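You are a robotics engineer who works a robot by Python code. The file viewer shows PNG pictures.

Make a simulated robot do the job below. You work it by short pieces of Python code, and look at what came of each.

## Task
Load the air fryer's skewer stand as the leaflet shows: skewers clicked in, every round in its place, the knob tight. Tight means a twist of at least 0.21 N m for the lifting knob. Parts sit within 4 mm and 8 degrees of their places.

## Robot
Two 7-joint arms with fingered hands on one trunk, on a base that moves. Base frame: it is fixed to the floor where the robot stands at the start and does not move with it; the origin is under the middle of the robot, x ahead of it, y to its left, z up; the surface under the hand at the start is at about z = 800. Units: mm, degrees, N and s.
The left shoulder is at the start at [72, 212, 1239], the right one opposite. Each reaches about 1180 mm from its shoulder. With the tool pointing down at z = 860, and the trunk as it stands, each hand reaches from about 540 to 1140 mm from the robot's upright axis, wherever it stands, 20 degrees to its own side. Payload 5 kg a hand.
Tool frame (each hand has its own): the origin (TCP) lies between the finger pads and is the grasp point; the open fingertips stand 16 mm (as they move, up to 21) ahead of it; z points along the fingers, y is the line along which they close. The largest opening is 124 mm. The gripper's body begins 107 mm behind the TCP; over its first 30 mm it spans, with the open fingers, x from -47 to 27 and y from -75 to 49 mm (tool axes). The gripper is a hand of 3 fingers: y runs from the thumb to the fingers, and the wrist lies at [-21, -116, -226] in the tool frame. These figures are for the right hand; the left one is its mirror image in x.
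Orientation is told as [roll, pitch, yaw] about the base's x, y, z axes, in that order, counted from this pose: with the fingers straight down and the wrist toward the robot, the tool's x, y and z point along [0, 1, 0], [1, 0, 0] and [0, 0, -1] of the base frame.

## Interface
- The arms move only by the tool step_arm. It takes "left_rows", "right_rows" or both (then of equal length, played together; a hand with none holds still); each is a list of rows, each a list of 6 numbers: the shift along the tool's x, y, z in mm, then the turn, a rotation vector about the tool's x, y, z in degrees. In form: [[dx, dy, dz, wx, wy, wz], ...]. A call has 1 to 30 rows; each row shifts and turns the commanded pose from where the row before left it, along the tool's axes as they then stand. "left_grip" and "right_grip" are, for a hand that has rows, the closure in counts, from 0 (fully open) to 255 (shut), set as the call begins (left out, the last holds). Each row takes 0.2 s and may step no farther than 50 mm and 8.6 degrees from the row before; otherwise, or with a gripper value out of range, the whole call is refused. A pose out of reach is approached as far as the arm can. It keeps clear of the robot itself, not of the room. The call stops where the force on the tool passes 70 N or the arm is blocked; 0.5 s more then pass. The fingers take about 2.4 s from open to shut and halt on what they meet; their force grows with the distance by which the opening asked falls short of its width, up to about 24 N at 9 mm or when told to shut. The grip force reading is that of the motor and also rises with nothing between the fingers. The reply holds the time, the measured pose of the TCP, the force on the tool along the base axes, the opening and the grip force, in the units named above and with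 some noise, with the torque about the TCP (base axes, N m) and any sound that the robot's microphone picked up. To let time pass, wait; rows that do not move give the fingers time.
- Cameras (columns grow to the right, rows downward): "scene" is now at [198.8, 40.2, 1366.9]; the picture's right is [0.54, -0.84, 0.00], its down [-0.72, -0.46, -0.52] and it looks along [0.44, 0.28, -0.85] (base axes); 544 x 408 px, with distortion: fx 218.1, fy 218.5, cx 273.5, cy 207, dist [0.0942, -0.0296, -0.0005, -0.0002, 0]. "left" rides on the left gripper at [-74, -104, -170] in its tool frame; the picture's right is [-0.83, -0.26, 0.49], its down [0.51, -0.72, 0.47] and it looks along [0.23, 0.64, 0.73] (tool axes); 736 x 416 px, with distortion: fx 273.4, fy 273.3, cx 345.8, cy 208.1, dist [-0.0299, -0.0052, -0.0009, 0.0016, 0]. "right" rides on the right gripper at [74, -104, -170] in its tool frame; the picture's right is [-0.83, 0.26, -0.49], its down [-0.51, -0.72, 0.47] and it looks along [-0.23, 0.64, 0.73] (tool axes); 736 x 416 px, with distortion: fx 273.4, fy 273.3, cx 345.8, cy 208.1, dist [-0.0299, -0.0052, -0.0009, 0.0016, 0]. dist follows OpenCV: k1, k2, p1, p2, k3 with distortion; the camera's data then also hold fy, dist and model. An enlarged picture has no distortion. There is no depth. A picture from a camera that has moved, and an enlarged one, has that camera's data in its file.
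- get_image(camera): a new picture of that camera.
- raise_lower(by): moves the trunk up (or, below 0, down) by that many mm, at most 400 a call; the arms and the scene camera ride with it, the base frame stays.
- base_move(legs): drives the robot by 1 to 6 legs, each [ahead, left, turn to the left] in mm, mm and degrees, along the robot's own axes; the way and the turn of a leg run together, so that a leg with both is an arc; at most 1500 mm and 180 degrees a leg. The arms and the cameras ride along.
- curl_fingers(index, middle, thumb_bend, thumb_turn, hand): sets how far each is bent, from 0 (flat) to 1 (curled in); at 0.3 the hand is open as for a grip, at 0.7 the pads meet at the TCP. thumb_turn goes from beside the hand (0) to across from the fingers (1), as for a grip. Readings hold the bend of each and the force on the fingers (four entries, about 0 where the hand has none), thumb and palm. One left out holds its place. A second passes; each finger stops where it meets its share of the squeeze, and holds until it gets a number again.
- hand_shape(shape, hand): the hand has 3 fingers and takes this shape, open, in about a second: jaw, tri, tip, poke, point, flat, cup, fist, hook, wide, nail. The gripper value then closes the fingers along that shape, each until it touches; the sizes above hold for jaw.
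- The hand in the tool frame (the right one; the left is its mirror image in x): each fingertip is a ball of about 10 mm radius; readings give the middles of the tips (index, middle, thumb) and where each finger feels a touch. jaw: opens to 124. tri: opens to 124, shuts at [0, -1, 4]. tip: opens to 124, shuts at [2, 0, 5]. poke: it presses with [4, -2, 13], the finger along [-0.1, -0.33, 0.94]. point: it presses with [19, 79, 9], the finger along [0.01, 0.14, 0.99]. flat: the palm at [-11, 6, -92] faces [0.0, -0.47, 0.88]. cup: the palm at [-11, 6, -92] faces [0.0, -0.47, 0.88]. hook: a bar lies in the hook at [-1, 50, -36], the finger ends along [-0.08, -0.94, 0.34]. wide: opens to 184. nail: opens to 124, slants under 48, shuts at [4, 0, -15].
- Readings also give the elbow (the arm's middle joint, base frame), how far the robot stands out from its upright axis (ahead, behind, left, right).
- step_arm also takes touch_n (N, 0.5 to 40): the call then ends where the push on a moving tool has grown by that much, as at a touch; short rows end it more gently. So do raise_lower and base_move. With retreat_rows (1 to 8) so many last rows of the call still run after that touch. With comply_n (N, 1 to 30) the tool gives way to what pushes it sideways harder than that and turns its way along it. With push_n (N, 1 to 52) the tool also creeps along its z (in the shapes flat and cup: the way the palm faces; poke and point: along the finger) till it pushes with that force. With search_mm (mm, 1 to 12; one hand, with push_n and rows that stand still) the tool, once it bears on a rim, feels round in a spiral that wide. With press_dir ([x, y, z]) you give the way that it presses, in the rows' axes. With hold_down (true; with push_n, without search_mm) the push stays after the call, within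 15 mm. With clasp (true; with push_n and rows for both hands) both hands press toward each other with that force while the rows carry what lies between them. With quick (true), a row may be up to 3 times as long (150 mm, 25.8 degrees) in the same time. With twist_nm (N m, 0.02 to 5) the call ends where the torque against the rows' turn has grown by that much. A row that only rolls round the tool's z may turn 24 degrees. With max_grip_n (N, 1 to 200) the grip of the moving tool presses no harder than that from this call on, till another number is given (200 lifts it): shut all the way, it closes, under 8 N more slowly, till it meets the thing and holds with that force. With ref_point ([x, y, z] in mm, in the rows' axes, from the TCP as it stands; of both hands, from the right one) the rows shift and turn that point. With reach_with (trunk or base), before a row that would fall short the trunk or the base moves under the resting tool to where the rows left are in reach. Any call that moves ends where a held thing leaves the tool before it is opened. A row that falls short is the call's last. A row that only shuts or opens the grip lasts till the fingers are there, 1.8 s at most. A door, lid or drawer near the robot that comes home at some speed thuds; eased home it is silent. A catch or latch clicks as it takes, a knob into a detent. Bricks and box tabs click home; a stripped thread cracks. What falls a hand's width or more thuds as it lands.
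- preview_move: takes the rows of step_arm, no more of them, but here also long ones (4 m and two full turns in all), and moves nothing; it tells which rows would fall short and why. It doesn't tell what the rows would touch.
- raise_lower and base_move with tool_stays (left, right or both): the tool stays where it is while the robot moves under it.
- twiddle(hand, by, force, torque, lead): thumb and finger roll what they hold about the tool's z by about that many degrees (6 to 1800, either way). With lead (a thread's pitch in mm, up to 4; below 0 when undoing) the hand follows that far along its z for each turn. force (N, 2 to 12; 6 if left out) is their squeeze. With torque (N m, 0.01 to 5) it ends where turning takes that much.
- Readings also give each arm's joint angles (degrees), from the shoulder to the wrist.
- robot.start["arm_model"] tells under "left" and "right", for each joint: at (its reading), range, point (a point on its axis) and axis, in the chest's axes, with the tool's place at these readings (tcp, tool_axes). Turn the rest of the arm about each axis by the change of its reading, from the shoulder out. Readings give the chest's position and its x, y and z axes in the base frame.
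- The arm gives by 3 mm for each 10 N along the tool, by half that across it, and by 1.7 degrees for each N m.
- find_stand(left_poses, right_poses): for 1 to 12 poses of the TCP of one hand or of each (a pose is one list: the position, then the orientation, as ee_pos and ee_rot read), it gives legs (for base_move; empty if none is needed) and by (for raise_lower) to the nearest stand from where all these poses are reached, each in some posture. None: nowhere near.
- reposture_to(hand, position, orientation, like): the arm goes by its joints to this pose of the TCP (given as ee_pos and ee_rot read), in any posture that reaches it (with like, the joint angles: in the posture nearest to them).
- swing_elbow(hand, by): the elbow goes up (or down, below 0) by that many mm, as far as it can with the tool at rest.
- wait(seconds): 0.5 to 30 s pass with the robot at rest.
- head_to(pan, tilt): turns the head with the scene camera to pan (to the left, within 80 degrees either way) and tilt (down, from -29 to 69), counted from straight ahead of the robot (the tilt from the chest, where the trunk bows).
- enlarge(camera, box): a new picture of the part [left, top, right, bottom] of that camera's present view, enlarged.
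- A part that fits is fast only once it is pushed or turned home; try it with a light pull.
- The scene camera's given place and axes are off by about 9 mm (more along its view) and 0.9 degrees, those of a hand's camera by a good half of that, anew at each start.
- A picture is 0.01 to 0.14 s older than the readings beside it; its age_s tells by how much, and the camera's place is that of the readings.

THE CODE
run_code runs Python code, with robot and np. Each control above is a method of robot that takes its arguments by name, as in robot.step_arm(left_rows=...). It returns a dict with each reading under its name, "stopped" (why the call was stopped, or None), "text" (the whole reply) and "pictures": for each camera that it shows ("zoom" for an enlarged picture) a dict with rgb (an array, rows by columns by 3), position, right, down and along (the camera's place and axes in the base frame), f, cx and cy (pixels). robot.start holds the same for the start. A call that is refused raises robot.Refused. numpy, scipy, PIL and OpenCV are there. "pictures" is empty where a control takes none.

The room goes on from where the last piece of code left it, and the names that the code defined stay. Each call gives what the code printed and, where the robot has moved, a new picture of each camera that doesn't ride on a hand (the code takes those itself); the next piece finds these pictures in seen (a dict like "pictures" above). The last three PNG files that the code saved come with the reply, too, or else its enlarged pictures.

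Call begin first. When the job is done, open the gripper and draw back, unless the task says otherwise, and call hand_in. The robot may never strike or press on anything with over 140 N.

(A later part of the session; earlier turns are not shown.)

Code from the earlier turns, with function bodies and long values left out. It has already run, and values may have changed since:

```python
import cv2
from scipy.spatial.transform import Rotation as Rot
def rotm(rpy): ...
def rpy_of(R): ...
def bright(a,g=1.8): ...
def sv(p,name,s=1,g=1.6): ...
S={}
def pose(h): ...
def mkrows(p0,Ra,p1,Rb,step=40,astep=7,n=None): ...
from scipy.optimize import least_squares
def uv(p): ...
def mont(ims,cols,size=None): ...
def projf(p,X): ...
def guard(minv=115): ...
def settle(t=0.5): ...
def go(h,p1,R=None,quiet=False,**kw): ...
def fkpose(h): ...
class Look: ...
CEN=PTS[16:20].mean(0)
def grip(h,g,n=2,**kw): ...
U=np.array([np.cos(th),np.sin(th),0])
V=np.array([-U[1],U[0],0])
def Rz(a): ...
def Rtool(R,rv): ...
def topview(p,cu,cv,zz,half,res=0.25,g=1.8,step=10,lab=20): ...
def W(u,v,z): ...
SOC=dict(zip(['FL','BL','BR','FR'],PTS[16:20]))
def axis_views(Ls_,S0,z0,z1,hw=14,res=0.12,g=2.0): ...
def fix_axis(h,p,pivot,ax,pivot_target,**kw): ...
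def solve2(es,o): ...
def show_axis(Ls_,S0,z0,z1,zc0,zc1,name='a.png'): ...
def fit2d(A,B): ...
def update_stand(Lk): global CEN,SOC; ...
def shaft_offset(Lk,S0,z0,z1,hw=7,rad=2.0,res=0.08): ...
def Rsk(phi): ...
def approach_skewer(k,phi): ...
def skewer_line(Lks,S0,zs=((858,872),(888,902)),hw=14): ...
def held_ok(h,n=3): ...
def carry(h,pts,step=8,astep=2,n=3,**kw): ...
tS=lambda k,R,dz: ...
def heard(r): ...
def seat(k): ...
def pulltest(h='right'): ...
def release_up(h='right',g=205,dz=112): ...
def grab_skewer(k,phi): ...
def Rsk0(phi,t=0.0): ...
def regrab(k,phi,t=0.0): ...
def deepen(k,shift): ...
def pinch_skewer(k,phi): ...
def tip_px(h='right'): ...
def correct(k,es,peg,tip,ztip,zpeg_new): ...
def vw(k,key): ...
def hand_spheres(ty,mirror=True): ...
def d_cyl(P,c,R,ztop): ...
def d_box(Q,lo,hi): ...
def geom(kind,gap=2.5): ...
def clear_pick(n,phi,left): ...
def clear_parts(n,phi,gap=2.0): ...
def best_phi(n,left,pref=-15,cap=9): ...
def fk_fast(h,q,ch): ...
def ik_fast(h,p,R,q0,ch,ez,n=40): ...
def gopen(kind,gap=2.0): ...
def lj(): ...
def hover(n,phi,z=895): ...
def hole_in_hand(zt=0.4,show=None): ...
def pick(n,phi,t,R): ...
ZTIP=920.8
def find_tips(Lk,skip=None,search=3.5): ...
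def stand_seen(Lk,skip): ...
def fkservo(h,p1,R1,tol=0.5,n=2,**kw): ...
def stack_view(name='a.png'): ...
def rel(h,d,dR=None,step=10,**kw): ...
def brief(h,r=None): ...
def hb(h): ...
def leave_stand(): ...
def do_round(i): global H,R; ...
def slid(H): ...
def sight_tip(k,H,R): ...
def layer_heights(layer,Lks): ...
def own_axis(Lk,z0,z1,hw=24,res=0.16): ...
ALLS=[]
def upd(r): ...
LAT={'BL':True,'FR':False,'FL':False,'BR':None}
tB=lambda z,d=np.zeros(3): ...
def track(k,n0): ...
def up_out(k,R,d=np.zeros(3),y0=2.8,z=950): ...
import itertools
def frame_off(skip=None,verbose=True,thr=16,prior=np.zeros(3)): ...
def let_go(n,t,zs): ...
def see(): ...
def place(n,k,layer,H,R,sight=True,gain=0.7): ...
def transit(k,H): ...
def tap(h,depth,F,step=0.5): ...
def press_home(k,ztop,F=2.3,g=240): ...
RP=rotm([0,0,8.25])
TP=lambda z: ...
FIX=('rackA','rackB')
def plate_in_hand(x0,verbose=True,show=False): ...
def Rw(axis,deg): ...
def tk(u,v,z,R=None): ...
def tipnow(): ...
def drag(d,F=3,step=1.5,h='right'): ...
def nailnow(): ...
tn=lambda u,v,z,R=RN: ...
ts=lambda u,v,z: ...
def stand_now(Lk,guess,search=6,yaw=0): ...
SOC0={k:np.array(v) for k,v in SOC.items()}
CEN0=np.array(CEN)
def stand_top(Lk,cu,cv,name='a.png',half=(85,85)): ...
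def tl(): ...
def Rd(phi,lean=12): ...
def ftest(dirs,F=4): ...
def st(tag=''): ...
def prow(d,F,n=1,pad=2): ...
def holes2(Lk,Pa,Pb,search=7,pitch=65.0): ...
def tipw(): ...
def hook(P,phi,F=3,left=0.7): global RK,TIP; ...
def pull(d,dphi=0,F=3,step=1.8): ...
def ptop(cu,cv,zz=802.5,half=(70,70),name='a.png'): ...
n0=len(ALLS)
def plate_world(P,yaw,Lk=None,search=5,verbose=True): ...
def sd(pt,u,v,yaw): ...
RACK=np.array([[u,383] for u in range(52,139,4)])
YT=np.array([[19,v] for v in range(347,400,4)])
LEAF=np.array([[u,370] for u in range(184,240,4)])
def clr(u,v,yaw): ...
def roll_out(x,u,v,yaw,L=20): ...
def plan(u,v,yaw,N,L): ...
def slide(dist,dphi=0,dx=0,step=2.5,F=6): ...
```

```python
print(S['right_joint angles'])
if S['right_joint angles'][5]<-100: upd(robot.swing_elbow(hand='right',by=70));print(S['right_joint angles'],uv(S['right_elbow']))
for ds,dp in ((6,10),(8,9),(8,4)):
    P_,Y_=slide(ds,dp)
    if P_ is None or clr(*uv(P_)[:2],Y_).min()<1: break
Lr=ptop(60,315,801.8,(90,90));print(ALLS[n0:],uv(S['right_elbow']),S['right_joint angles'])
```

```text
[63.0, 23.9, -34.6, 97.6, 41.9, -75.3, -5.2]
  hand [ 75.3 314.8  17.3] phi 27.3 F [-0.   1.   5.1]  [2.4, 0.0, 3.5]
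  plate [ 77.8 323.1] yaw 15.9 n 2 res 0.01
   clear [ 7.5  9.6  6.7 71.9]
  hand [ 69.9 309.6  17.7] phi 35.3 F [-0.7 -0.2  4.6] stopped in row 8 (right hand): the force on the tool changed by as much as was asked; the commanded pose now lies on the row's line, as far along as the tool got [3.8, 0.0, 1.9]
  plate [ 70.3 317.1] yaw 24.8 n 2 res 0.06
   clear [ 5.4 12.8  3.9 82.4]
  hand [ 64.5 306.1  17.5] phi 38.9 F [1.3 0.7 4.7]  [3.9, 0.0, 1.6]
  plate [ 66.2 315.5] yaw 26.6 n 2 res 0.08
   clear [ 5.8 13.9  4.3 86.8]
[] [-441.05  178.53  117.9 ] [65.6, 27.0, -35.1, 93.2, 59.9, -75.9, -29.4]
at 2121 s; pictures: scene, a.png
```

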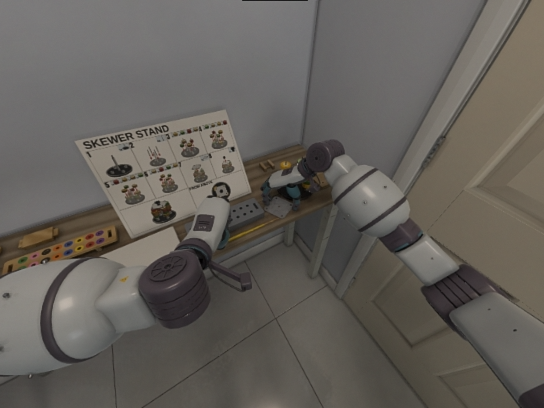

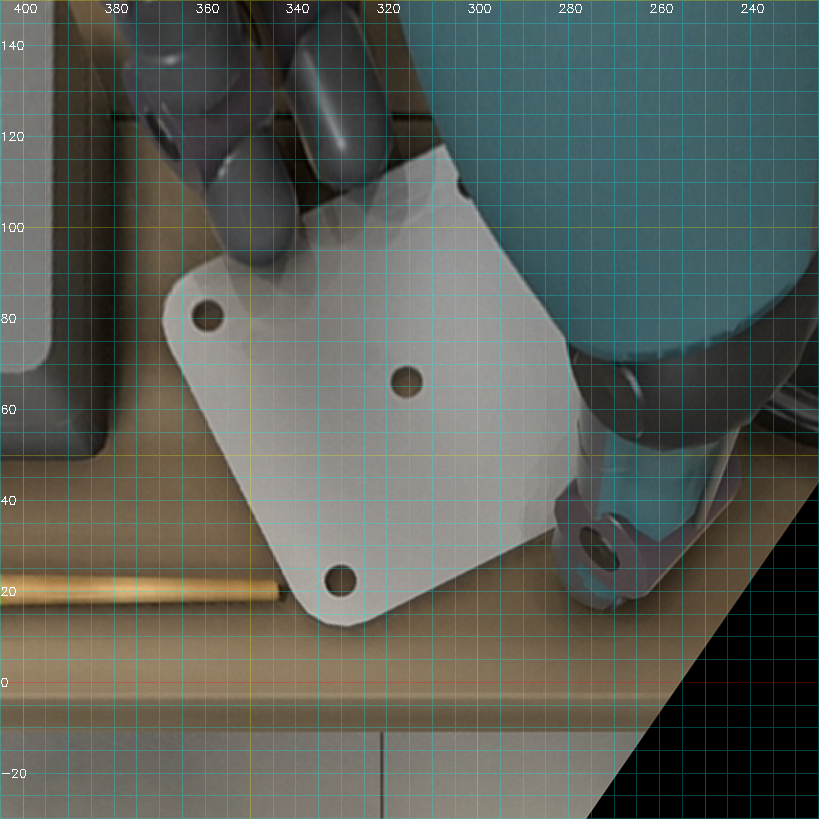

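```python
YT[:,1]-=2
for ds,dp in ((14,0),(14,-2),(12,-5)):
    P_,Y_=slide(ds,dp)
    if P_ is None: break
Lr=ptop(35,300,801.8,(90,90));print(ALLS[n0:],uv(S['right_elbow']),S['right_joint angles'])
```

```text
hand [ 53.5 296.4  17.6] phi 38.8 F [1.6 1.1 5. ]  [5.0, 0.0, 0.1]
  plate [ 56.9 302.2] yaw 31.8 n 3 res 0.16
   clear [ -1.   26.1  11.3 100.7]
  hand [ 42.1 289.2  16.8] phi 37.0 F [0.  1.1 5. ]  [3.4, 0.1, 0.9]
  plate [ 43.4 297.6] yaw 25.9 n 2 res 0.01
   clear [ -0.4  32.    8.3 115.1]
  hand [ 33.5 283.8  17.2] phi 32.4 F [1.  0.8 4.4]  [4.8, 0.7, 0.0]
  plate [ 36.2 292.8] yaw 22.0 n 2 res 0.05
   clear [ -2.9  37.9   9.8 123. ]
[] [-482.14  164.79  110.8 ] [61.7, 30.6, -32.6, 98.6, 57.4, -74.8, -23.1]
at 2127 s; pictures: scene, a.png
```

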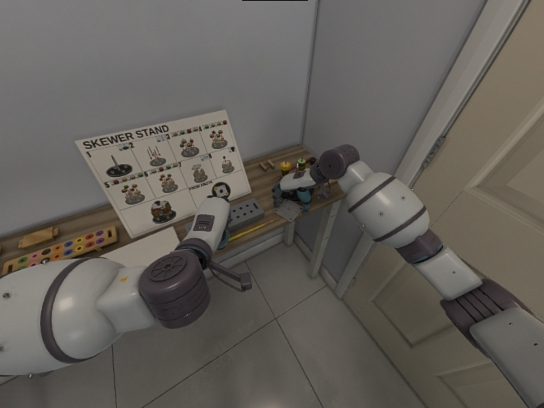

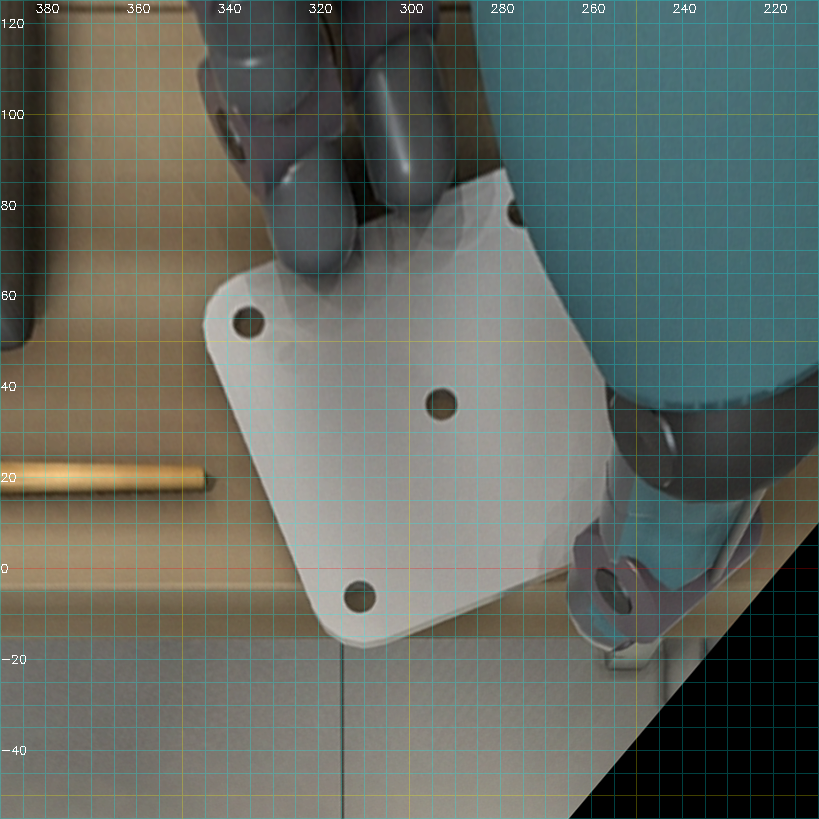

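```python
def slide_uv(du,dv,dp):
    ph=np.radians(rpy_of(pose('right')[1])[2]-8.25+dp/2)
    dist=-(du*np.cos(ph)+dv*np.sin(ph));dx=-du*np.sin(ph)+dv*np.cos(ph);return slide(dist,dp,dx)
P_,Y_=slide_uv(-12,3,-4);P_,Y_=slide_uv(-6,1,-8);P_,Y_=slide_uv(-3,0,-9)
Lr=ptop(20,295,801.8,(80,80));print(ALLS[n0:],uv(S['right_elbow']),S['right_joint angles'])
```

```text
hand [ 20.6 284.8  17.2] phi 27.9 F [ 0.9 -0.3  4.8]  [4.2, 0.7, 0.0]
  plate [ 24.9 290.6] yaw 20.8 n 3 res 0.08
   clear [  1.8  41.2   7.9 133.9]
  hand [ 14.9 288.   18. ] phi 20.1 F [0.8 0.4 5.3]  [3.1, 2.9, 0.1]
  plate [ 21.  292.6] yaw 15.0 n 3 res 0.14
   clear [  4.4  41.2   6.2 134.5]
  hand [ 10.7 288.8  17.3] phi 11.1 F [0.9 0.8 4.4]  [2.7, 1.3, 0.0]
  plate [ 15.5 294.2] yaw 5.6 n 3 res 0.11
   clear [  8.6  43.6   5.2 134.8]
[] [-512.53  178.9    84.6 ] [56.0, 30.3, -30.7, 107.9, 39.9, -76.7, 1.4]
at 2134 s; pictures: scene, a.png
```

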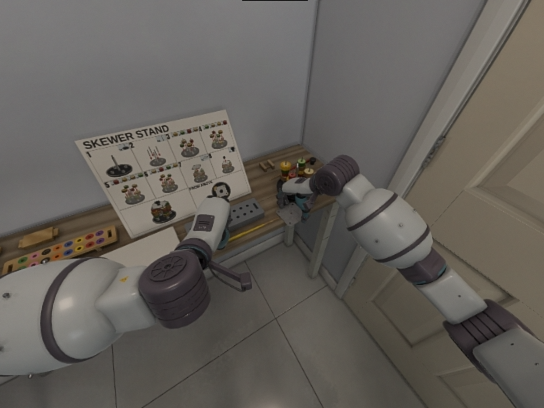

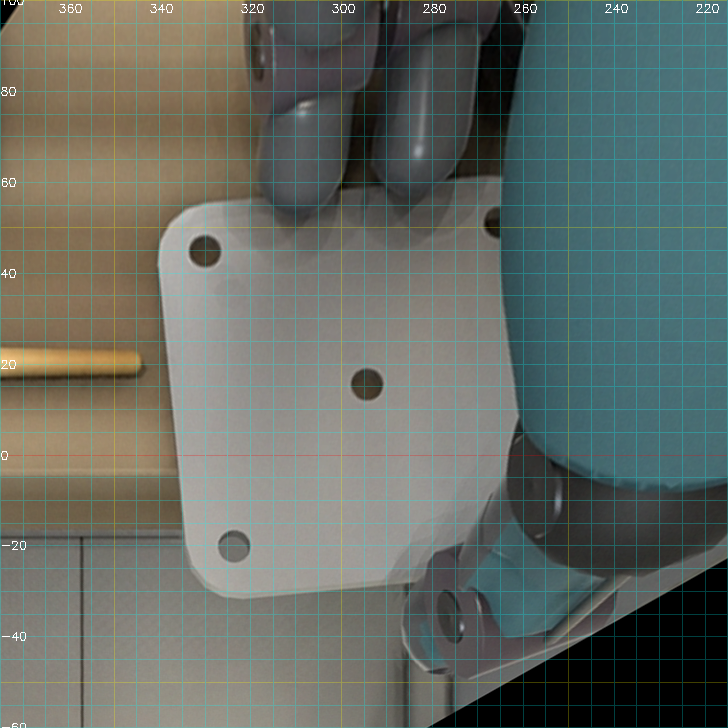

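```python
P_,Y_=slide_uv(-3.5,-0.5,-4)
rel('right',[0,0,3.5],step=0.7,quiet=True);grip('right',60,max_grip_n=200);rel('right',[0,0,25],step=4,quiet=True);settle()
PL,PY=plate_world(P_,Y_)
rel('right',[0,0,120],step=12,quiet=True);go('right',W(60,200,1030),RP,step=15,quiet=True);guard(150);settle()
Lr=Look('right',keys=FIX,verbose=True);Ls=Look('scene',keys=FIX,verbose=True)
for Lk in (Lr,Ls): PL2,PY2=plate_world(PL,PY,Lk)
sv(np.hstack([topview(Lr.at(W(60,280,801),140),70,270,801.8,(130,130),0.35,g=1.5,step=10,lab=20),topview(Ls.at(W(60,280,801),140),70,270,801.8,(130,130),0.35,g=1.5,step=10,lab=20)]),'a.png',g=1)
print(ALLS[n0:])
```

```text
hand [  7.5 287.9  18.1] phi 7.3 F [1.3 0.5 6. ]  [2.7, 4.2, 0.1]
  plate [ 14.  292.3] yaw 3.9 n 4 res 0.28
   clear [  8.6  46.4   7.2 136.1]
  plate [ 12.1 294.3] yaw 3.7 n 4 res 0.22
elbow swung 141.7626972482871 -> 198.30461792725808
right landmarks 12 rms 0.03 d [ 0.02 -0.03 -0.01 -1.37 -0.31 -0.46]
scene landmarks 6 rms 0.01 d [-0.   -0.    0.01  0.04 -0.14  0.18]
  plate [ 11.5 295.6] yaw 3.6 n 5 res 0.10
  plate [ 11.9 295.3] yaw 3.6 n 5 res 0.09
[]
at 2146 s; pictures: scene, a.png
```

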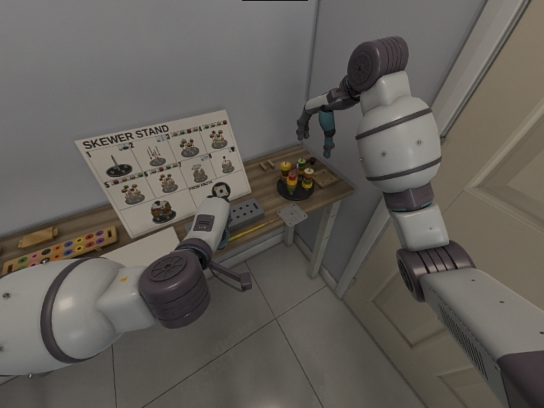

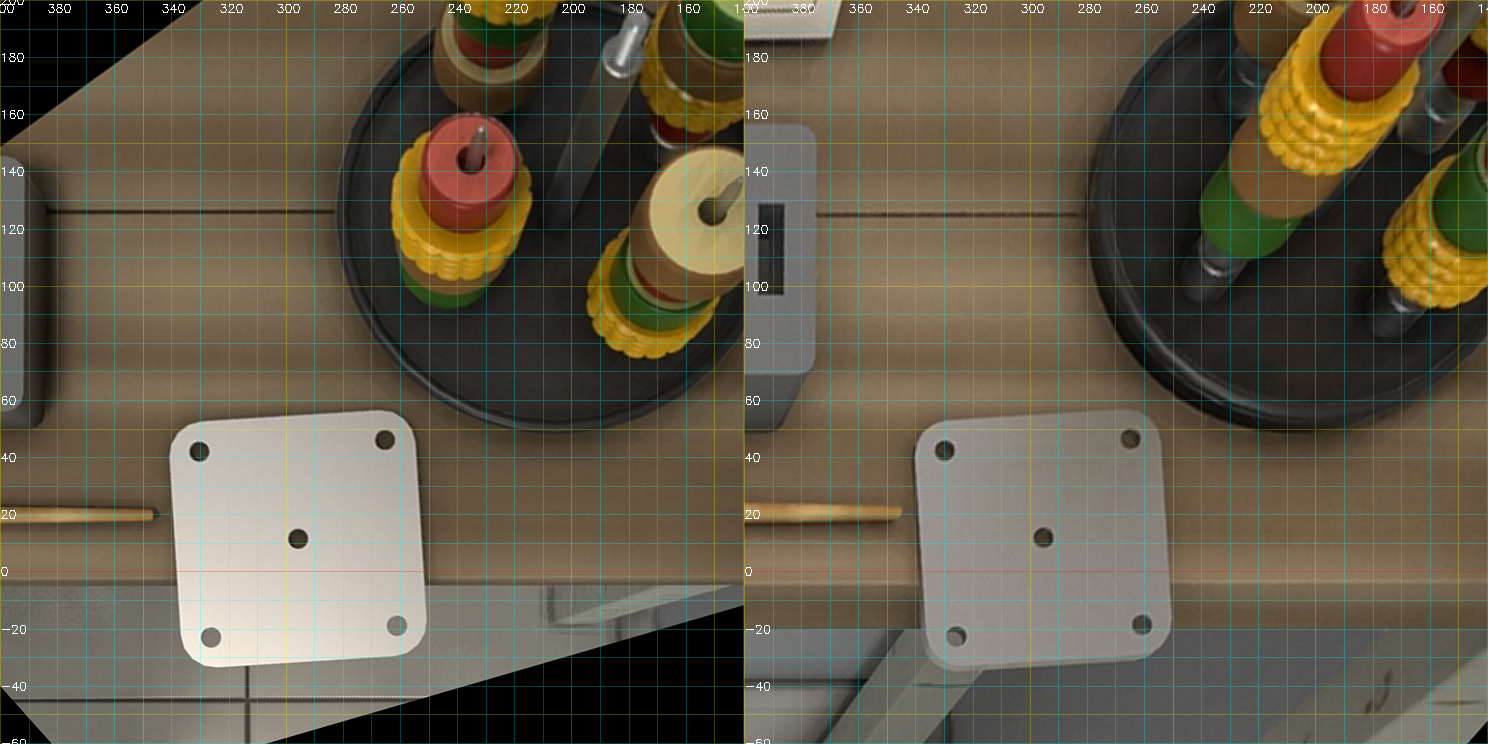

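```python
def remeasure(Lks,guess,yaw,search=4):
    global CEN,SYAW
    Ts=[stand_now(Lk,guess,search,yaw) for Lk in Lks];pts={}
    for k in SOC:
        ob=[(Lk.full,T[k][0]) for Lk,T in zip(Lks,Ts) if k in T and T[k][1]>12]
        if ob: pts[k]=np.mean([o[1] for o in ob],0)
    f=lambda x:np.ravel([(np.r_[x[:2],0]+Rw([0,0,1],x[2])@np.r_[SOC0[k][:2]-CEN0[:2],0]-pts[k])[:2] for k in pts])
    o=least_squares(f,np.r_[guess[:2],yaw],loss='soft_l1',f_scale=0.3);print('stand',uv(np.r_[o.x[:2],800])[:2].round(2),'yaw %.2f'%o.x[2],'res',o.fun.round(2))
    CEN=np.r_[o.x[:2],CEN0[2:]];SYAW=o.x[2]
    for k in SOC: SOC[k]=np.r_[(np.r_[o.x[:2],0]+Rw([0,0,1],o.x[2])@np.r_[SOC0[k][:2]-CEN0[:2],0])[:2],SOC0[k][2:]]
remeasure([Lr,Ls],W(123,205.5,0),-12)
ims,es=axis_views([Lr,Ls],CEN,895,930,hw=12,res=0.06,g=1.5);sv(mont(ims,2),'a.png',g=1)
ch=(np.array(S['chest position']),np.array(S['chest axes']).T)
for k,phi in (('FL',33),('BL',-57),('BR',33),('FR',-57)):
    q,e,mg,pts=ik_fast('right',np.r_[SOC[k][:2],922],rotm([0,0,8.25+phi]),S['right_joint angles'],ch,1000,80);print(k,q.round(0),round(e,1),mg.min().round(0),uv(pts[3]).round(0))
```

```text
{'FL': ([95.8, 244.6], 40), 'BL': ([159.6, 232.7], 42), 'BR': ([147.4, 168.5], 47), 'FR': ([83.4, 180.9], 18)}
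{'FL': ([95.5, 245.0], 29), 'BL': ([159.4, 233.1], 22), 'BR': ([146.8, 168.9], 18), 'FR': ([83.2, 181.1], 30)}
stand [121.39 206.85] yaw -10.97 res [-0.1   0.1   0.01 -0.23  0.13  0.1  -0.04 -0.01]
e1 [[-0.25 -0.97  0.  ]
 [-0.5  -0.87  0.  ]]
FL [ 79.  31. -40.  88.  69. -78. -23.] 0.0 37.0 [-406.  127.  202.]
BL [  83.   19.  -48.   86.   16. -101.   67.] 0.0 14.0 [-321.  195.  202.]
BR [ 81.  22. -27.  70.  62. -84. -38.] 0.0 31.0 [-348.  170.  202.]
FR [  80.   30.  -47.   97.   22. -101.   69.] 0.0 14.0 [-394.  135.  201.]
at 2146 s; pictures: a.png
```

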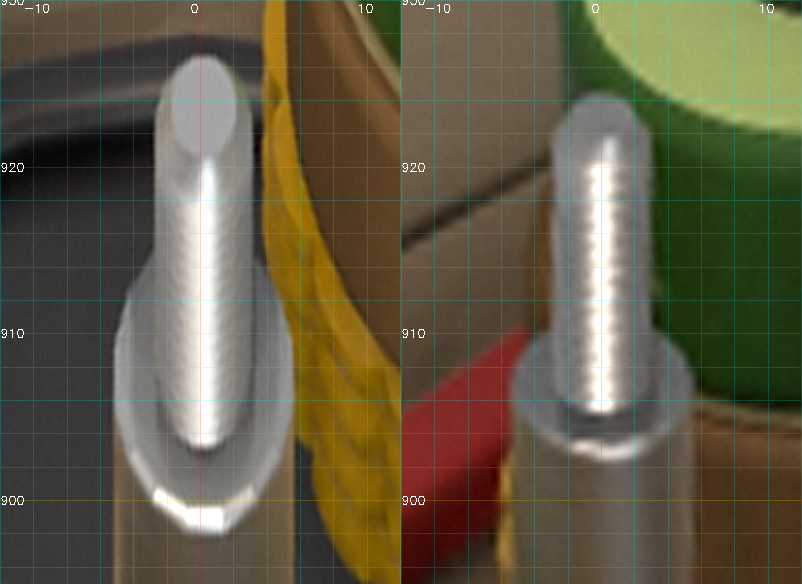

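```python
def frame_off(skip=None,verbose=True,thr=16,prior=np.zeros(3),h='left'):
    Lk=Look(h,refine=False);T=find_tips(Lk,skip=skip);cam=Lk.full['position']
    allob=[(np.r_[SOC[m][:2],ZTIP],T[m][0]) for m in T if T[m][1]>thr and np.abs((T[m][0]-np.r_[SOC[m][:2],ZTIP])[:2]).max()<3.35]
    best=None
    for n in range(len(allob),0,-1):
        for ob in itertools.combinations(allob,n):
            def f(d):
                out=[]
                for P,X in ob:
                    u=(X-cam)/np.linalg.norm(X-cam);v=P+d-cam;out+=list((v-(v@u)*u)/0.25)
                return np.r_[out,d[2]/0.8,(d-prior)[:2]/3]
            o=least_squares(f,np.zeros(3));res=np.abs(o.fun[:-3]).max()*0.25
            if res<0.55 and abs(o.x[2])<2.2 and (best is None or o.cost<best[0].cost): best=(o,res,n)
        if best: break
    if verbose: print('  tips',{m:((T[m][0]-np.r_[SOC[m][:2],ZTIP])[:2].round(1).tolist(),round(float(T[m][1]))) for m in T},'->',None if best is None else (best[0].x.round(2),best[2]))
    return (None if best is None else best[0].x),T
def press_home_r(k,phi,ztop=904.6,F=2.3,g=242,tries=2):
    h='right';n0=len(ALLS);R=rotm([0,0,8.25+phi]);tB=lambda z,d=np.zeros(3):np.r_[SOC[k][:2],z]+d-R@[0,2.6,0]
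    assert fkpose(h)[0][2]>950
    r=go(h,tB(962),R,step=12,astep=6,quiet=True,grip=226,max_grip_n=200);assert 'out of reach' not in r['text'];guard(125)
    rel(h,[0,0,-10],step=3,quiet=True);settle()
    d,T=frame_off(skip=k,h=h);d=np.zeros(3) if d is None else d
    for z in (941,ztop+26):
        v=tB(z,d)-fkpose(h)[0];v[:2]*=0.75
        r=rel(h,v,step=3,touch_n=2.5,quiet=True);assert not r['stopped'];settle()
        d2,T=frame_off(skip=k,prior=d,verbose=False,h=h);d=d if d2 is None else d2;print('   err',(tB(z,d)-fkpose(h)[0]).round(1),d2)
    grip(h,g)
    v=tB(ztop+20,d)-fkpose(h)[0];v[:2]*=0.75;r=rel(h,v,step=1.5,quiet=True)
    for j in range(tries):
        r=tap(h,9,F+0.7*j);settle(0.7);print('  tap',fkpose(h)[0]-tB(ztop+16,d),[l for l in r['text'].split('\n') if 'touch' in l and 'right_touch' not in l][:1],ALLS[n0:]);track(k,n0)
        if LAT[k]: break
    rel(h,[0,0,3],step=1,quiet=True);grip(h,226);rel(h,[0,0,958-fkpose(h)[0][2]],step=5,touch_n=3,quiet=True);track(k,n0);print(k,LAT,ALLS[n0:])
press_home_r('FL',27,g=245)
```

```text
tips {'BL': ([-3.1, 2.6], 3), 'BR': ([-1.2, -0.6], 0), 'FR': ([0.7, -1.3], 17)} -> (array([ 0.65, -1.27,  0.06]), 1)
   err [ 0.8 -1.1 -0.1] [ 2.01 -1.04  0.06]
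   err [ 1.2 -0.4 -0.8] [ 2.17 -3.1   0.06]
  tap [ 0.25 -0.18 -0.08] ['a touch in row 18; it went on from row 19'] []
  tap [-0.01  1.19  0.22] ['a touch in row 12; it went on from row 19'] []
FL {'BL': None, 'FR': True, 'FL': None, 'BR': True} []
at 2170 s; pictures: scene, 4386_zoom.png, 4387_zoom.png, 4388_zoom.png
```

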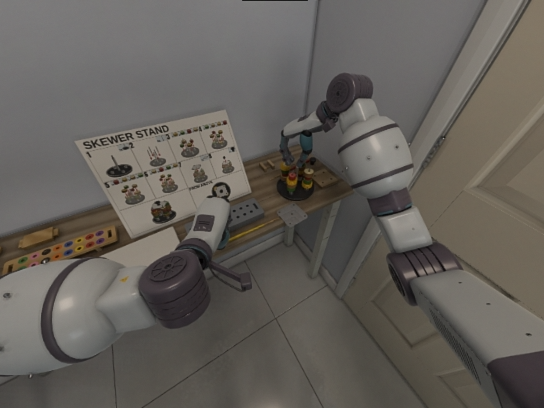

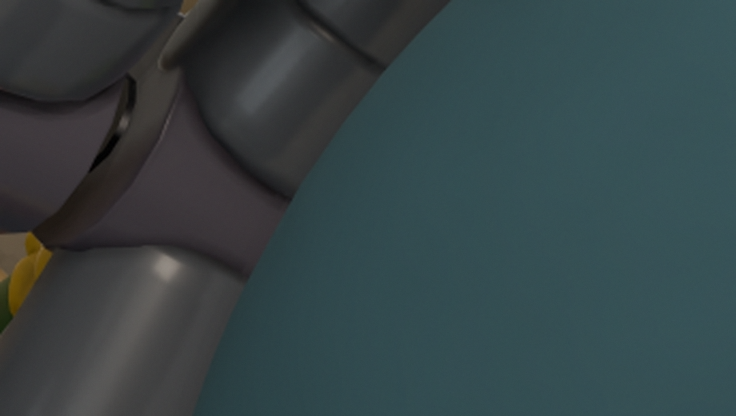

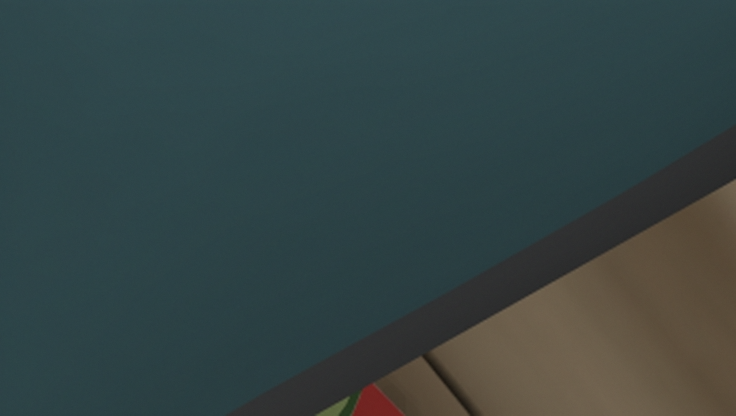

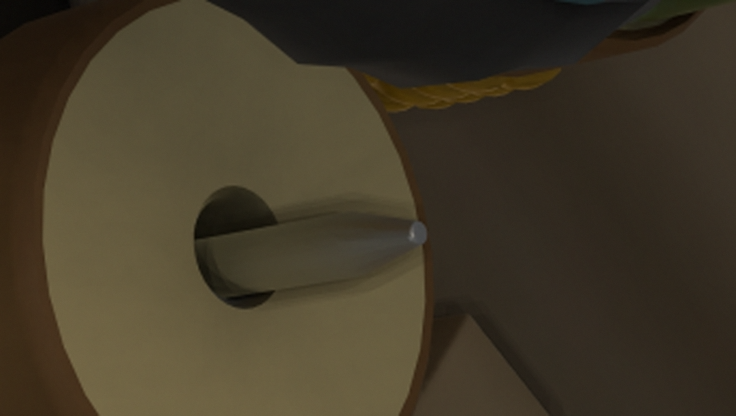

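```python
press_home_r('BL',-45,g=240)
```

```text
tips {'FL': ([1.3, -1.5], 47), 'BR': ([-3.1, -3.5], 0), 'FR': ([1.3, -1.3], 21)} -> (array([ 1.27, -1.53, -0.14]), 2)
   err [ 0.7 -0.9 -0.3] [ 1.38 -1.62 -0.  ]
   err [-0.6 -0.6 -0.3] [ 1.33 -2.18 -0.05]
  tap [0.31 0.28 2.62] ['a touch in row 14; it went on from row 19'] [(2184.1, 'heard: snap', [342.1, 287.8, 942.1])]
BL {'BL': True, 'FR': True, 'FL': None, 'BR': True} [(2184.1, 'heard: snap', [342.1, 287.8, 942.1])]
at 2188 s; pictures: scene, 4415_zoom.png, 4416_zoom.png, 4417_zoom.png
```

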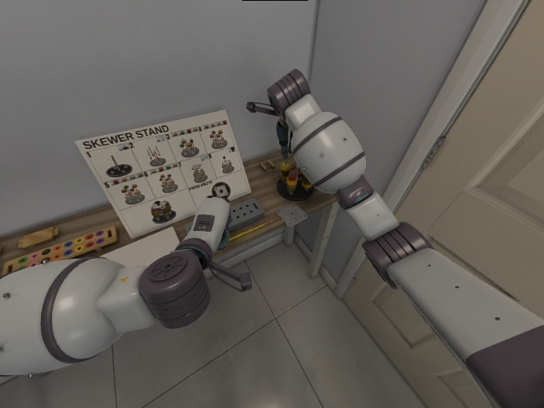

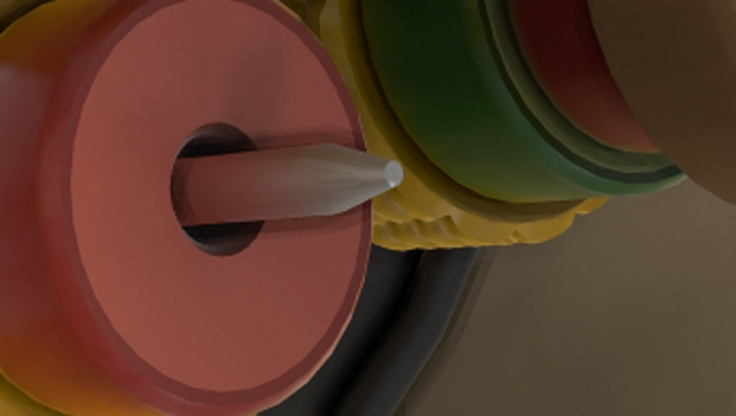

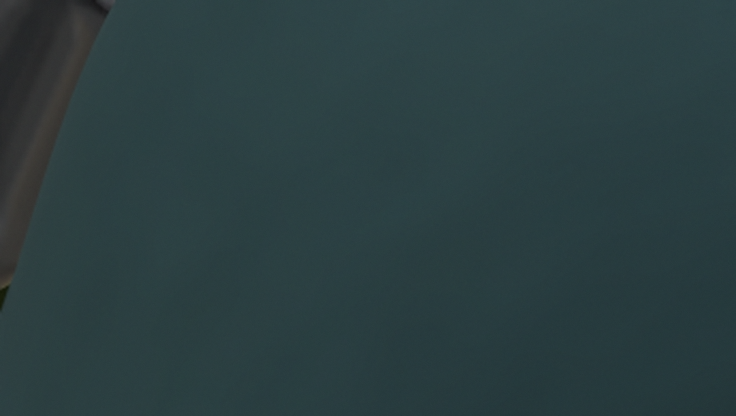

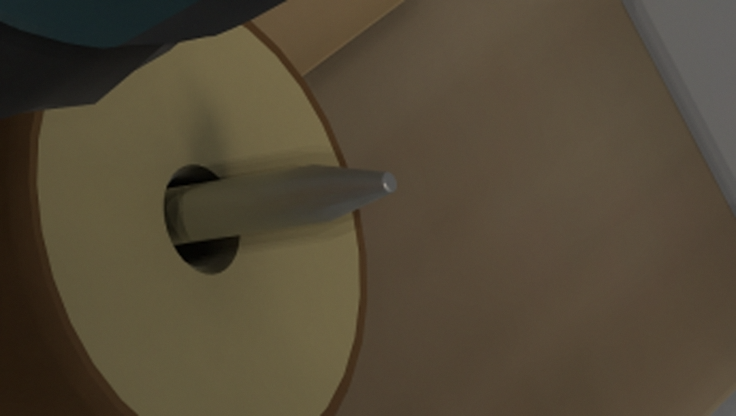

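```python
LAT['FL']=True
go('right',W(120,170,1040),RP,step=15,astep=6,quiet=True);guard(150)
def P1(phi,t=-90): return Rtool(rotm([0,0,8.25+phi]),[t,0,0])
pk=PL2+P1(3.6)@[0,0,-40];pk[2]=800.3
pl=np.r_[CEN[:2],915]+P1(SYAW)@[0,0,-40]
ch=(np.array(S['chest position']),np.array(S['chest axes']).T)
for h in ('left','right'):
    for P,phi in ((pk,3.6),(pl,SYAW)):
        for ez in (800,900,1000,1100):
            best=None
            for q0 in ([40,40,-40,90,0,40,0],[40,40,-40,90,90,60,0],[40,40,-40,90,-90,60,0],[60,20,-60,90,40,40,60],[30,20,0,70,0,60,0]):
                q,e,mg,pts=ik_fast(h,P,P1(phi),q0,ch,ez,80)
                if e<2 and (best is None or mg.min()>best[2].min()): best=(q,e,mg,pts)
            if best: print(h,uv(P).round(0),ez,best[0].round(0),'margin',best[2].min().round(0),'elbow',uv(best[3][3]).round(0))
```

```text
left [-28. 293.   2.] 800 [ 48.  -5. -63.  65.  69.  95. -80.] margin 18.0 elbow [-307.  724.    2.]
left [-28. 293.   2.] 900 [  73.   -2. -105.   65.  112.  122.  -80.] margin -7.0 elbow [-158.  675.  102.]
left [-28. 293.   2.] 1000 [  89.  -12. -135.   65.  155.  137.  -62.] margin -22.0 elbow [-132.  586.  201.]
left [-28. 293.   2.] 1100 [ 101.  -37. -177.   65.  229.  131.  -21.] margin -65.0 elbow [-239.  453.  301.]
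left [ 82. 214. 116.] 900 [ 72.   3. -81.  70.  97.  90. -77.] margin 25.0 elbow [-138.  710.  102.]
left [ 82. 214. 116.] 1000 [  89.    2. -108.   70.  123.  107.  -71.] margin 8.0 elbow [-73. 668. 201.]
left [ 82. 214. 116.] 1100 [ 103.   -7. -133.   70.  154.  119.  -56.] margin -4.0 elbow [-67. 596. 301.]
right [-28. 293.   2.] 800 [ 27.  25. -24.  90.  15.  48.  10.] margin 48.0 elbow [-678.  298.    2.]
right [-28. 293.   2.] 900 [ 48.  44. -64.  90.  57.  65. -17.] margin 50.0 elbow [-622.  144.  101.]
right [-28. 293.   2.] 1000 [  78.   45. -109.   90.   81.   86.  -25.] margin 29.0 elbow [-510.   83.  201.]
right [-28. 293.   2.] 1100 [ 103.   26. -155.   90.  110.  115.  -23.] margin -8.0 elbow [-333.  126.  301.]
right [ 82. 214. 116.] 800 [ 38.  20. -21.  91.  31.  33. -10.] margin 43.0 elbow [-583.  294.    2.]
right [ 82. 214. 116.] 900 [ 54.  39. -54.  91.  71.  53. -33.] margin 53.0 elbow [-566.  149.  101.]
right [ 82. 214. 116.] 1000 [ 76.  45. -87.  91.  90.  71. -36.] margin 44.0 elbow [-507.   83.  201.]
right [ 82. 214. 116.] 1100 [  99.   41. -121.   91.  106.   90.  -34.] margin 25.0 elbow [-423.   70.  301.]
at 2190 s; pictures: scene
```

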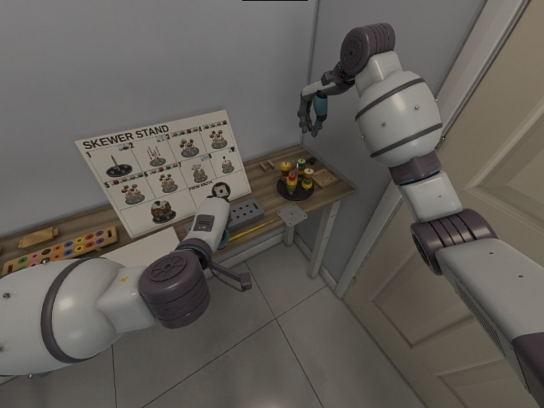

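```python
n0=len(ALLS)
r=go('right',W(-100,250,1020),P1(0,-20),step=20,astep=5,quiet=True,grip=190);guard(200)
r=go('right',W(-130,280,900),P1(2,-60),step=15,astep=5,quiet=True);guard(200);print(uv(S['right_elbow']),S['right_joint angles'])
r=go('right',W(-110,288,803),P1(3.6),step=12,astep=5,quiet=True,touch_n=8);guard(180);settle();print(uv(S['right_elbow']),S['right_joint angles'],S['right_fingertips'])
upd(robot.swing_elbow(hand='left',by=100))
r=go('left',W(20,470,1000),rotm([0,0,8.25-60]),step=15,astep=5,quiet=True);lj()
r=go('left',W(60,420,960),rotm([0,0,8.25-110]),step=15,astep=6,quiet=True);settle();lj()
Ll=Look('left',keys=FIX,verbose=True);Ls=Look('scene',keys=FIX);Lr=Look('right',refine=False)
sv(mont([Ll.full['rgb'],Lr.full['rgb'],Ls.at(W(-50,290,800),120)['rgb']],2),'b.png',1,1.5);print(ALLS[n0:])
```

```text
elbow swung 166.24491366653308 -> 304.3339340784323
[-788.06  389.51    0.9 ] [8.7, 19.0, 5.1, 128.2, 80.5, -22.3, -55.3]
[-675.19  528.25  -34.6 ] [15.2, -2.9, 13.1, 97.0, 140.5, -58.0, -127.7] [[11.3, 24.9, 4.8], [-11.7, 25.2, 5.4], [-0.4, -27.4, 2.8]]
  joints [124.0, 48.1, -99.1, 122.3, 64.6, -57.1, 48.3] elbow [  14. 1018.  472.]
  joints [115.9, 40.6, -93.9, 98.3, 107.8, -53.0, -34.0] elbow [ 30. 959. 425.]
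left landmarks 9 rms 0.03 d [-0.06 -0.04  0.   -0.27  0.6  -0.22]
[]
at 2209 s; pictures: scene, b.png
```

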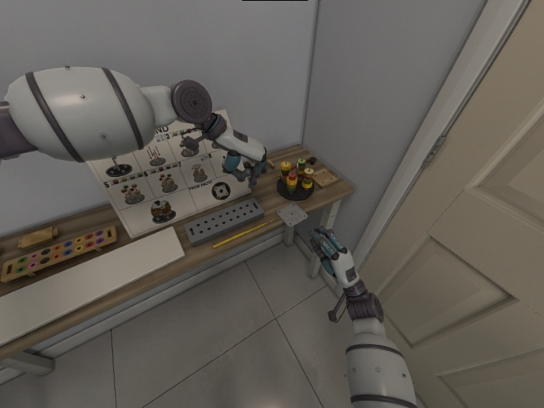

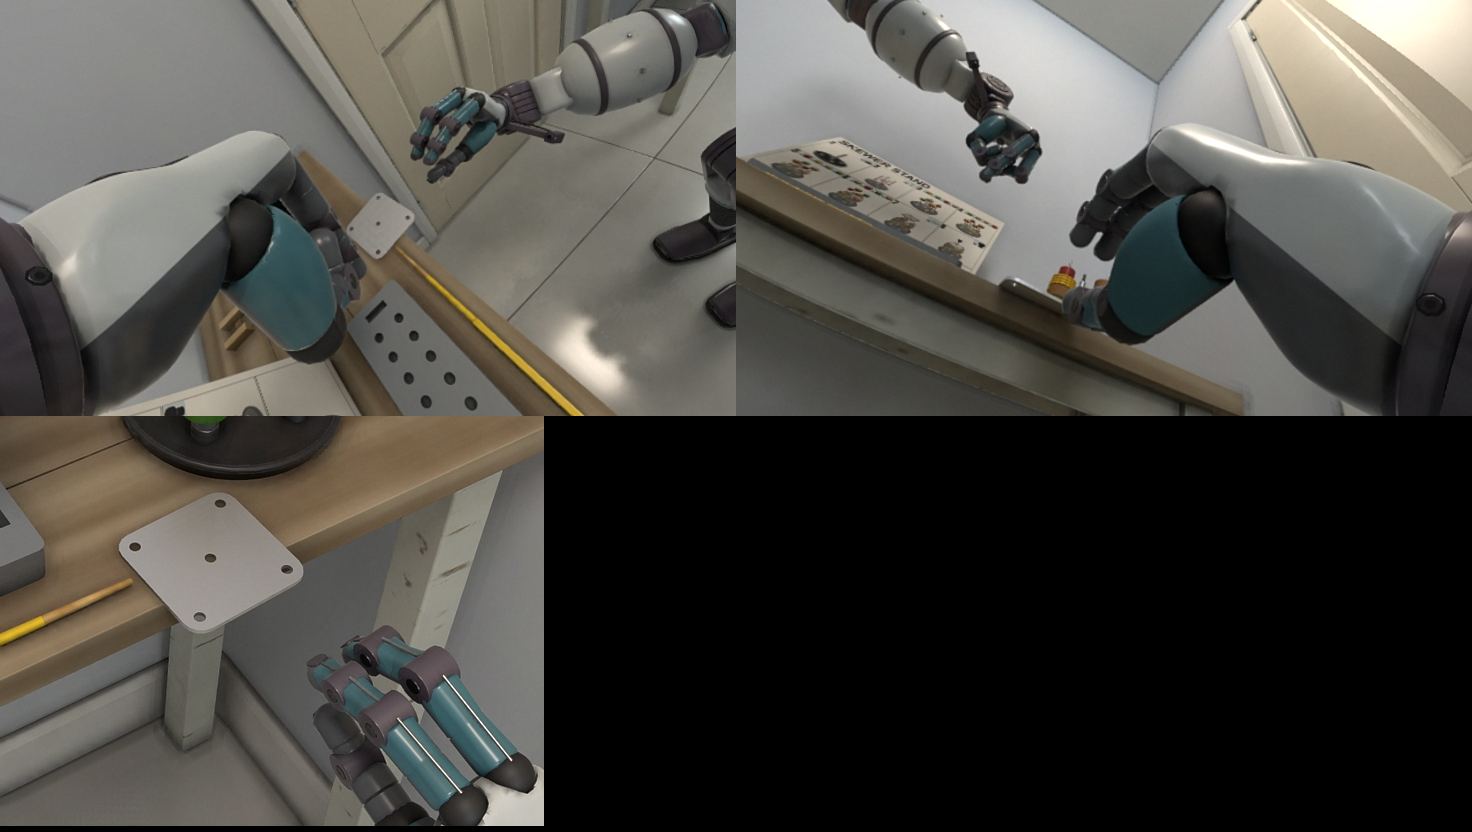

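```python
def prevpath(h,pts):
    p0,Ra=pose(h);rows=[]
    for p1,R1 in pts:
        rows+=mkrows(p0,Ra,p1,R1,30,7);p0,Ra=np.array(p1),R1
    print(len(rows),robot.preview_move(**{h+'_rows':rows})['text'])
prevpath('right',[(pk,P1(3.6)),(pk+[0,0,150],P1(3.6)),(pl+[0,0,35],P1(SYAW,-95)),(pl+[0,0,-10],P1(SYAW,-95))])
for P,phi,t_ in ((pk,3.6,-90),(pk+[0,0,150],3.6,-90),(pl,SYAW,-95)):
    for ez in (760,820,880):
        q,e,mg,pts=ik_fast('right',P,P1(phi,t_),S['right_joint angles'],ch,ez,80);print(ez,q.round(0),round(e,1),mg.min().round(0),uv(pts[3]).round(0))
```

```text
15 every row is in reach
right fingertips at the last pose, as now bent (base frame): [[493.0, -6.0, 930.0], [492.0, -29.0, 930.0], [495.0, -18.0, 878.0]]
760 [  23.   -4.   10.   90.  139.  -56. -131.] 0.0 19.0 [-608.  509.  -39.]
820 [  30.   31.  -32.   90.  207.  -51. -179.] 0.0 -43.0 [-674.  256.   21.]
880 [  43.   42.  -56.   90.  231.  -61. -194.] 0.0 -67.0 [-639.  166.   82.]
760 [  22.    3.    3.  109.  139.  -36. -121.] 0.0 25.0 [-638.  461.  -39.]
820 [  27.   31.  -21.  109.  205.  -31. -176.] 0.0 -41.0 [-695.  262.   22.]
880 [  35.   43.  -37.  109.  231.  -40. -196.] 0.0 -67.0 [-684.  172.   82.]
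760 [  36.    0.    2.   87.  161.  -39. -154.] 0.2 3.0 [-527.  436.  -28.]
820 [  43.  -24.   33.   87.  115.  -58. -127.] 0.0 -1.0 [-408.  579.   22.]
880 [  54.  -34.   53.   87.   98.  -72. -122.] 0.0 -11.0 [-332.  617.   82.]
at 2209 s; pictures: scene
```

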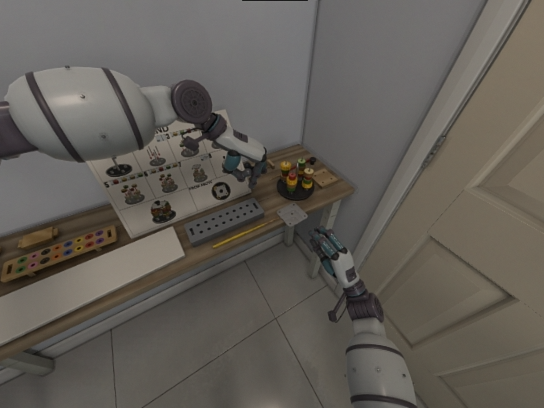

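```python
for t_ in (-60,-70,-80):
  for phi in (-10,-20,-30):
    P=W(-180,290,900)
    q,e,mg,pts=ik_fast('right',P,P1(phi,t_),S['right_joint angles'],ch,790,80)
    q2,e2,mg2,pts2=ik_fast('right',P,P1(phi,t_),[10,25,-15,130,10,20,10],ch,810,80)
    print(t_,phi,q.round(0),uv(pts[3]).round(0),'|',q2.round(0),uv(pts2[3]).round(0))
```

```text
-60 -10 [  3.  -7.  15. 136.  71. -34. -63.] [-749.  599.   -7.] | [ -1.  13.   5. 136.  57. -15. -40.] [-835.  467.   12.]
-60 -20 [  -1.   -4.    7.  138.  227.   18. -224.] [-784.  590.    2.] | [ -2.  11.  -0. 138.  -6. -11.  15.] [-836.  487.   11.]
-60 -30 [  -2.    2.   -3.  138.  146.   14. -148.] [-807.  559.    5.] | [ -2. -10.   3. 138.  19. -12. -26.] [-763.  645.   11.]
-70 -10 [  2.  -7.  15. 131.  99. -31. -91.] [-755.  605.   -4.] | [ -1.  11.   5. 131. -54.  13.  69.] [-836.  483.   12.]
-70 -20 [  -2.   -4.    7.  132.  109.  -13. -106.] [-791.  594.    5.] | [ -3.   8.   0. 132.   5.   5.   2.] [-834.  512.   12.]
-70 -30 [  -3.    2.   -3.  133.  239.   -9. -241.] [-814.  562.    8.] | [ -3.  -5.   0. 133.   9.   5. -13.] [-794.  608.   10.]
-80 -10 [   2.   -7.   14.  125.  126.  -35. -116.] [-756.  601.   -5.] | [ -1.  12.   2. 125. -12.  23.  27.] [-836.  470.   12.]
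-80 -20 [  -1.   -3.    6.  126.  150.  -23. -146.] [-788.  590.    3.] | [ -2.  11.  -2. 126.  15.  21.  -7.] [-836.  490.   12.]
-80 -30 [  -2.    1.   -3.  127.  199.  -21. -201.] [-809.  561.    6.] | [ -1.  13. -10. 127.  47.  28. -47.] [-836.  474.   11.]
at 2209 s; pictures: none, as the robot has not moved
```

```python
P=W(-180,290,900);Rq=P1(-20,-70)
r=go('right',P,Rq,step=20,astep=5,quiet=True);settle();print(S['right_joint angles'])
try:
    r=upd(robot.reposture_to(hand='right',position=list(P),orientation=list(rpy_of(Rq)),like=[-2,14,-5,132,8,8,0]));brief('right');print(S['right_joint angles'],uv(S['right_elbow']))
except robot.Refused as e: print(e)
r=go('right',W(-170,290,860),P1(-15,-88),step=15,astep=4,quiet=True);print(S['right_joint angles'],uv(S['right_elbow']))
r=go('right',W(-110,288,803),P1(3.6),step=12,astep=4,quiet=True,touch_n=8);settle();print(S['right_joint angles'],uv(S['right_elbow']))
```

```text
[-2.3, 2.9, 3.2, 132.0, 133.0, -7.2, -127.2]
  right t 2215.3 [218.5, 18.0, 900.0] [-0.3, -69.7, -11.7] F [0.4, 1.1, 0.6] stop  
[-2.5, 8.5, 0.1, 132.4, 13.5, 4.5, -6.1] [-835.82  506.17   11.3 ]
[2.1, 14.5, -5.0, 114.7, 10.9, 37.3, 0.0] [-815.92  452.46    3.4 ]
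[15.7, 25.9, -15.6, 97.1, 9.3, 49.6, 14.9] [-754.79  325.58    5.7 ]
at 2221 s; pictures: scene
```

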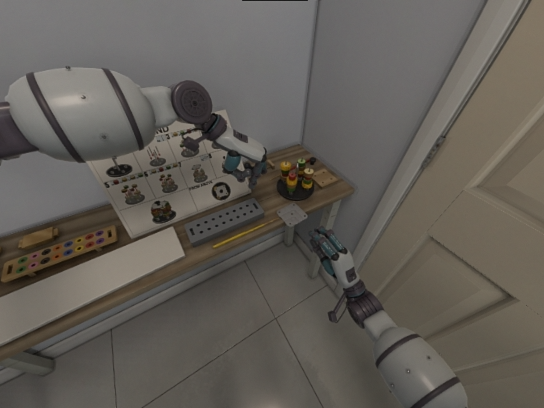

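```python
R1=P1(3.6);pk=PL2+R1@[0,0,-40];pk[2]=801.5
r=go('right',pk+R1@[0,0,-45],R1,step=8,quiet=True,touch_n=4)
rel('right',pk+R1@[0,0,-28]-fkpose('right')[0],step=4,touch_n=3,quiet=True);settle()
p,R_=fkpose('right');print(R1.T@(p-pk),Rot.from_matrix(R1.T@R_).as_rotvec(degrees=True))
Ll=Look('left',keys=FIX);Ls=Look('scene',keys=FIX);Lr=Look('right',refine=False)
def overlay(Lk,c,half,h='right',extra=[]):
    z=Lk.at(c,half);im=bright(z['rgb'],1.5).copy();p,R_=fkpose(h)
    for f_ in S[h+'_fingertips']:
        X=p+R_@np.array(f_);u=projf(z,X[None])[0];rr=10*z['f']/((X-z['position'])@z['along']);cv2.circle(im,(int(u[0]),int(u[1])),int(rr),(255,0,255),1)
    for X in extra:
        u=projf(z,np.array(X)[None])[0];cv2.drawMarker(im,(int(u[0]),int(u[1])),(0,255,0),cv2.MARKER_CROSS,14,1)
    return im
Rp=rotm([0,0,8.25+PY2]);ex=[PL2+Rp@np.array([sx*32.5,-32.5,3]) for sx in (1,-1)]+[PL2+Rp@np.array([x_,-43,z_]) for x_ in (-25,0,25) for z_ in (0,3)]
sv(mont([overlay(L,pk+R1@[0,0,-10],50,extra=ex) for L in (Ll,Ls,Lr)],2),'b.png',g=1)
```

```text
[  0.08  -0.06 -28.36] [-0.04 -0.06 -0.02]
at 2225 s; pictures: scene, b.png
```

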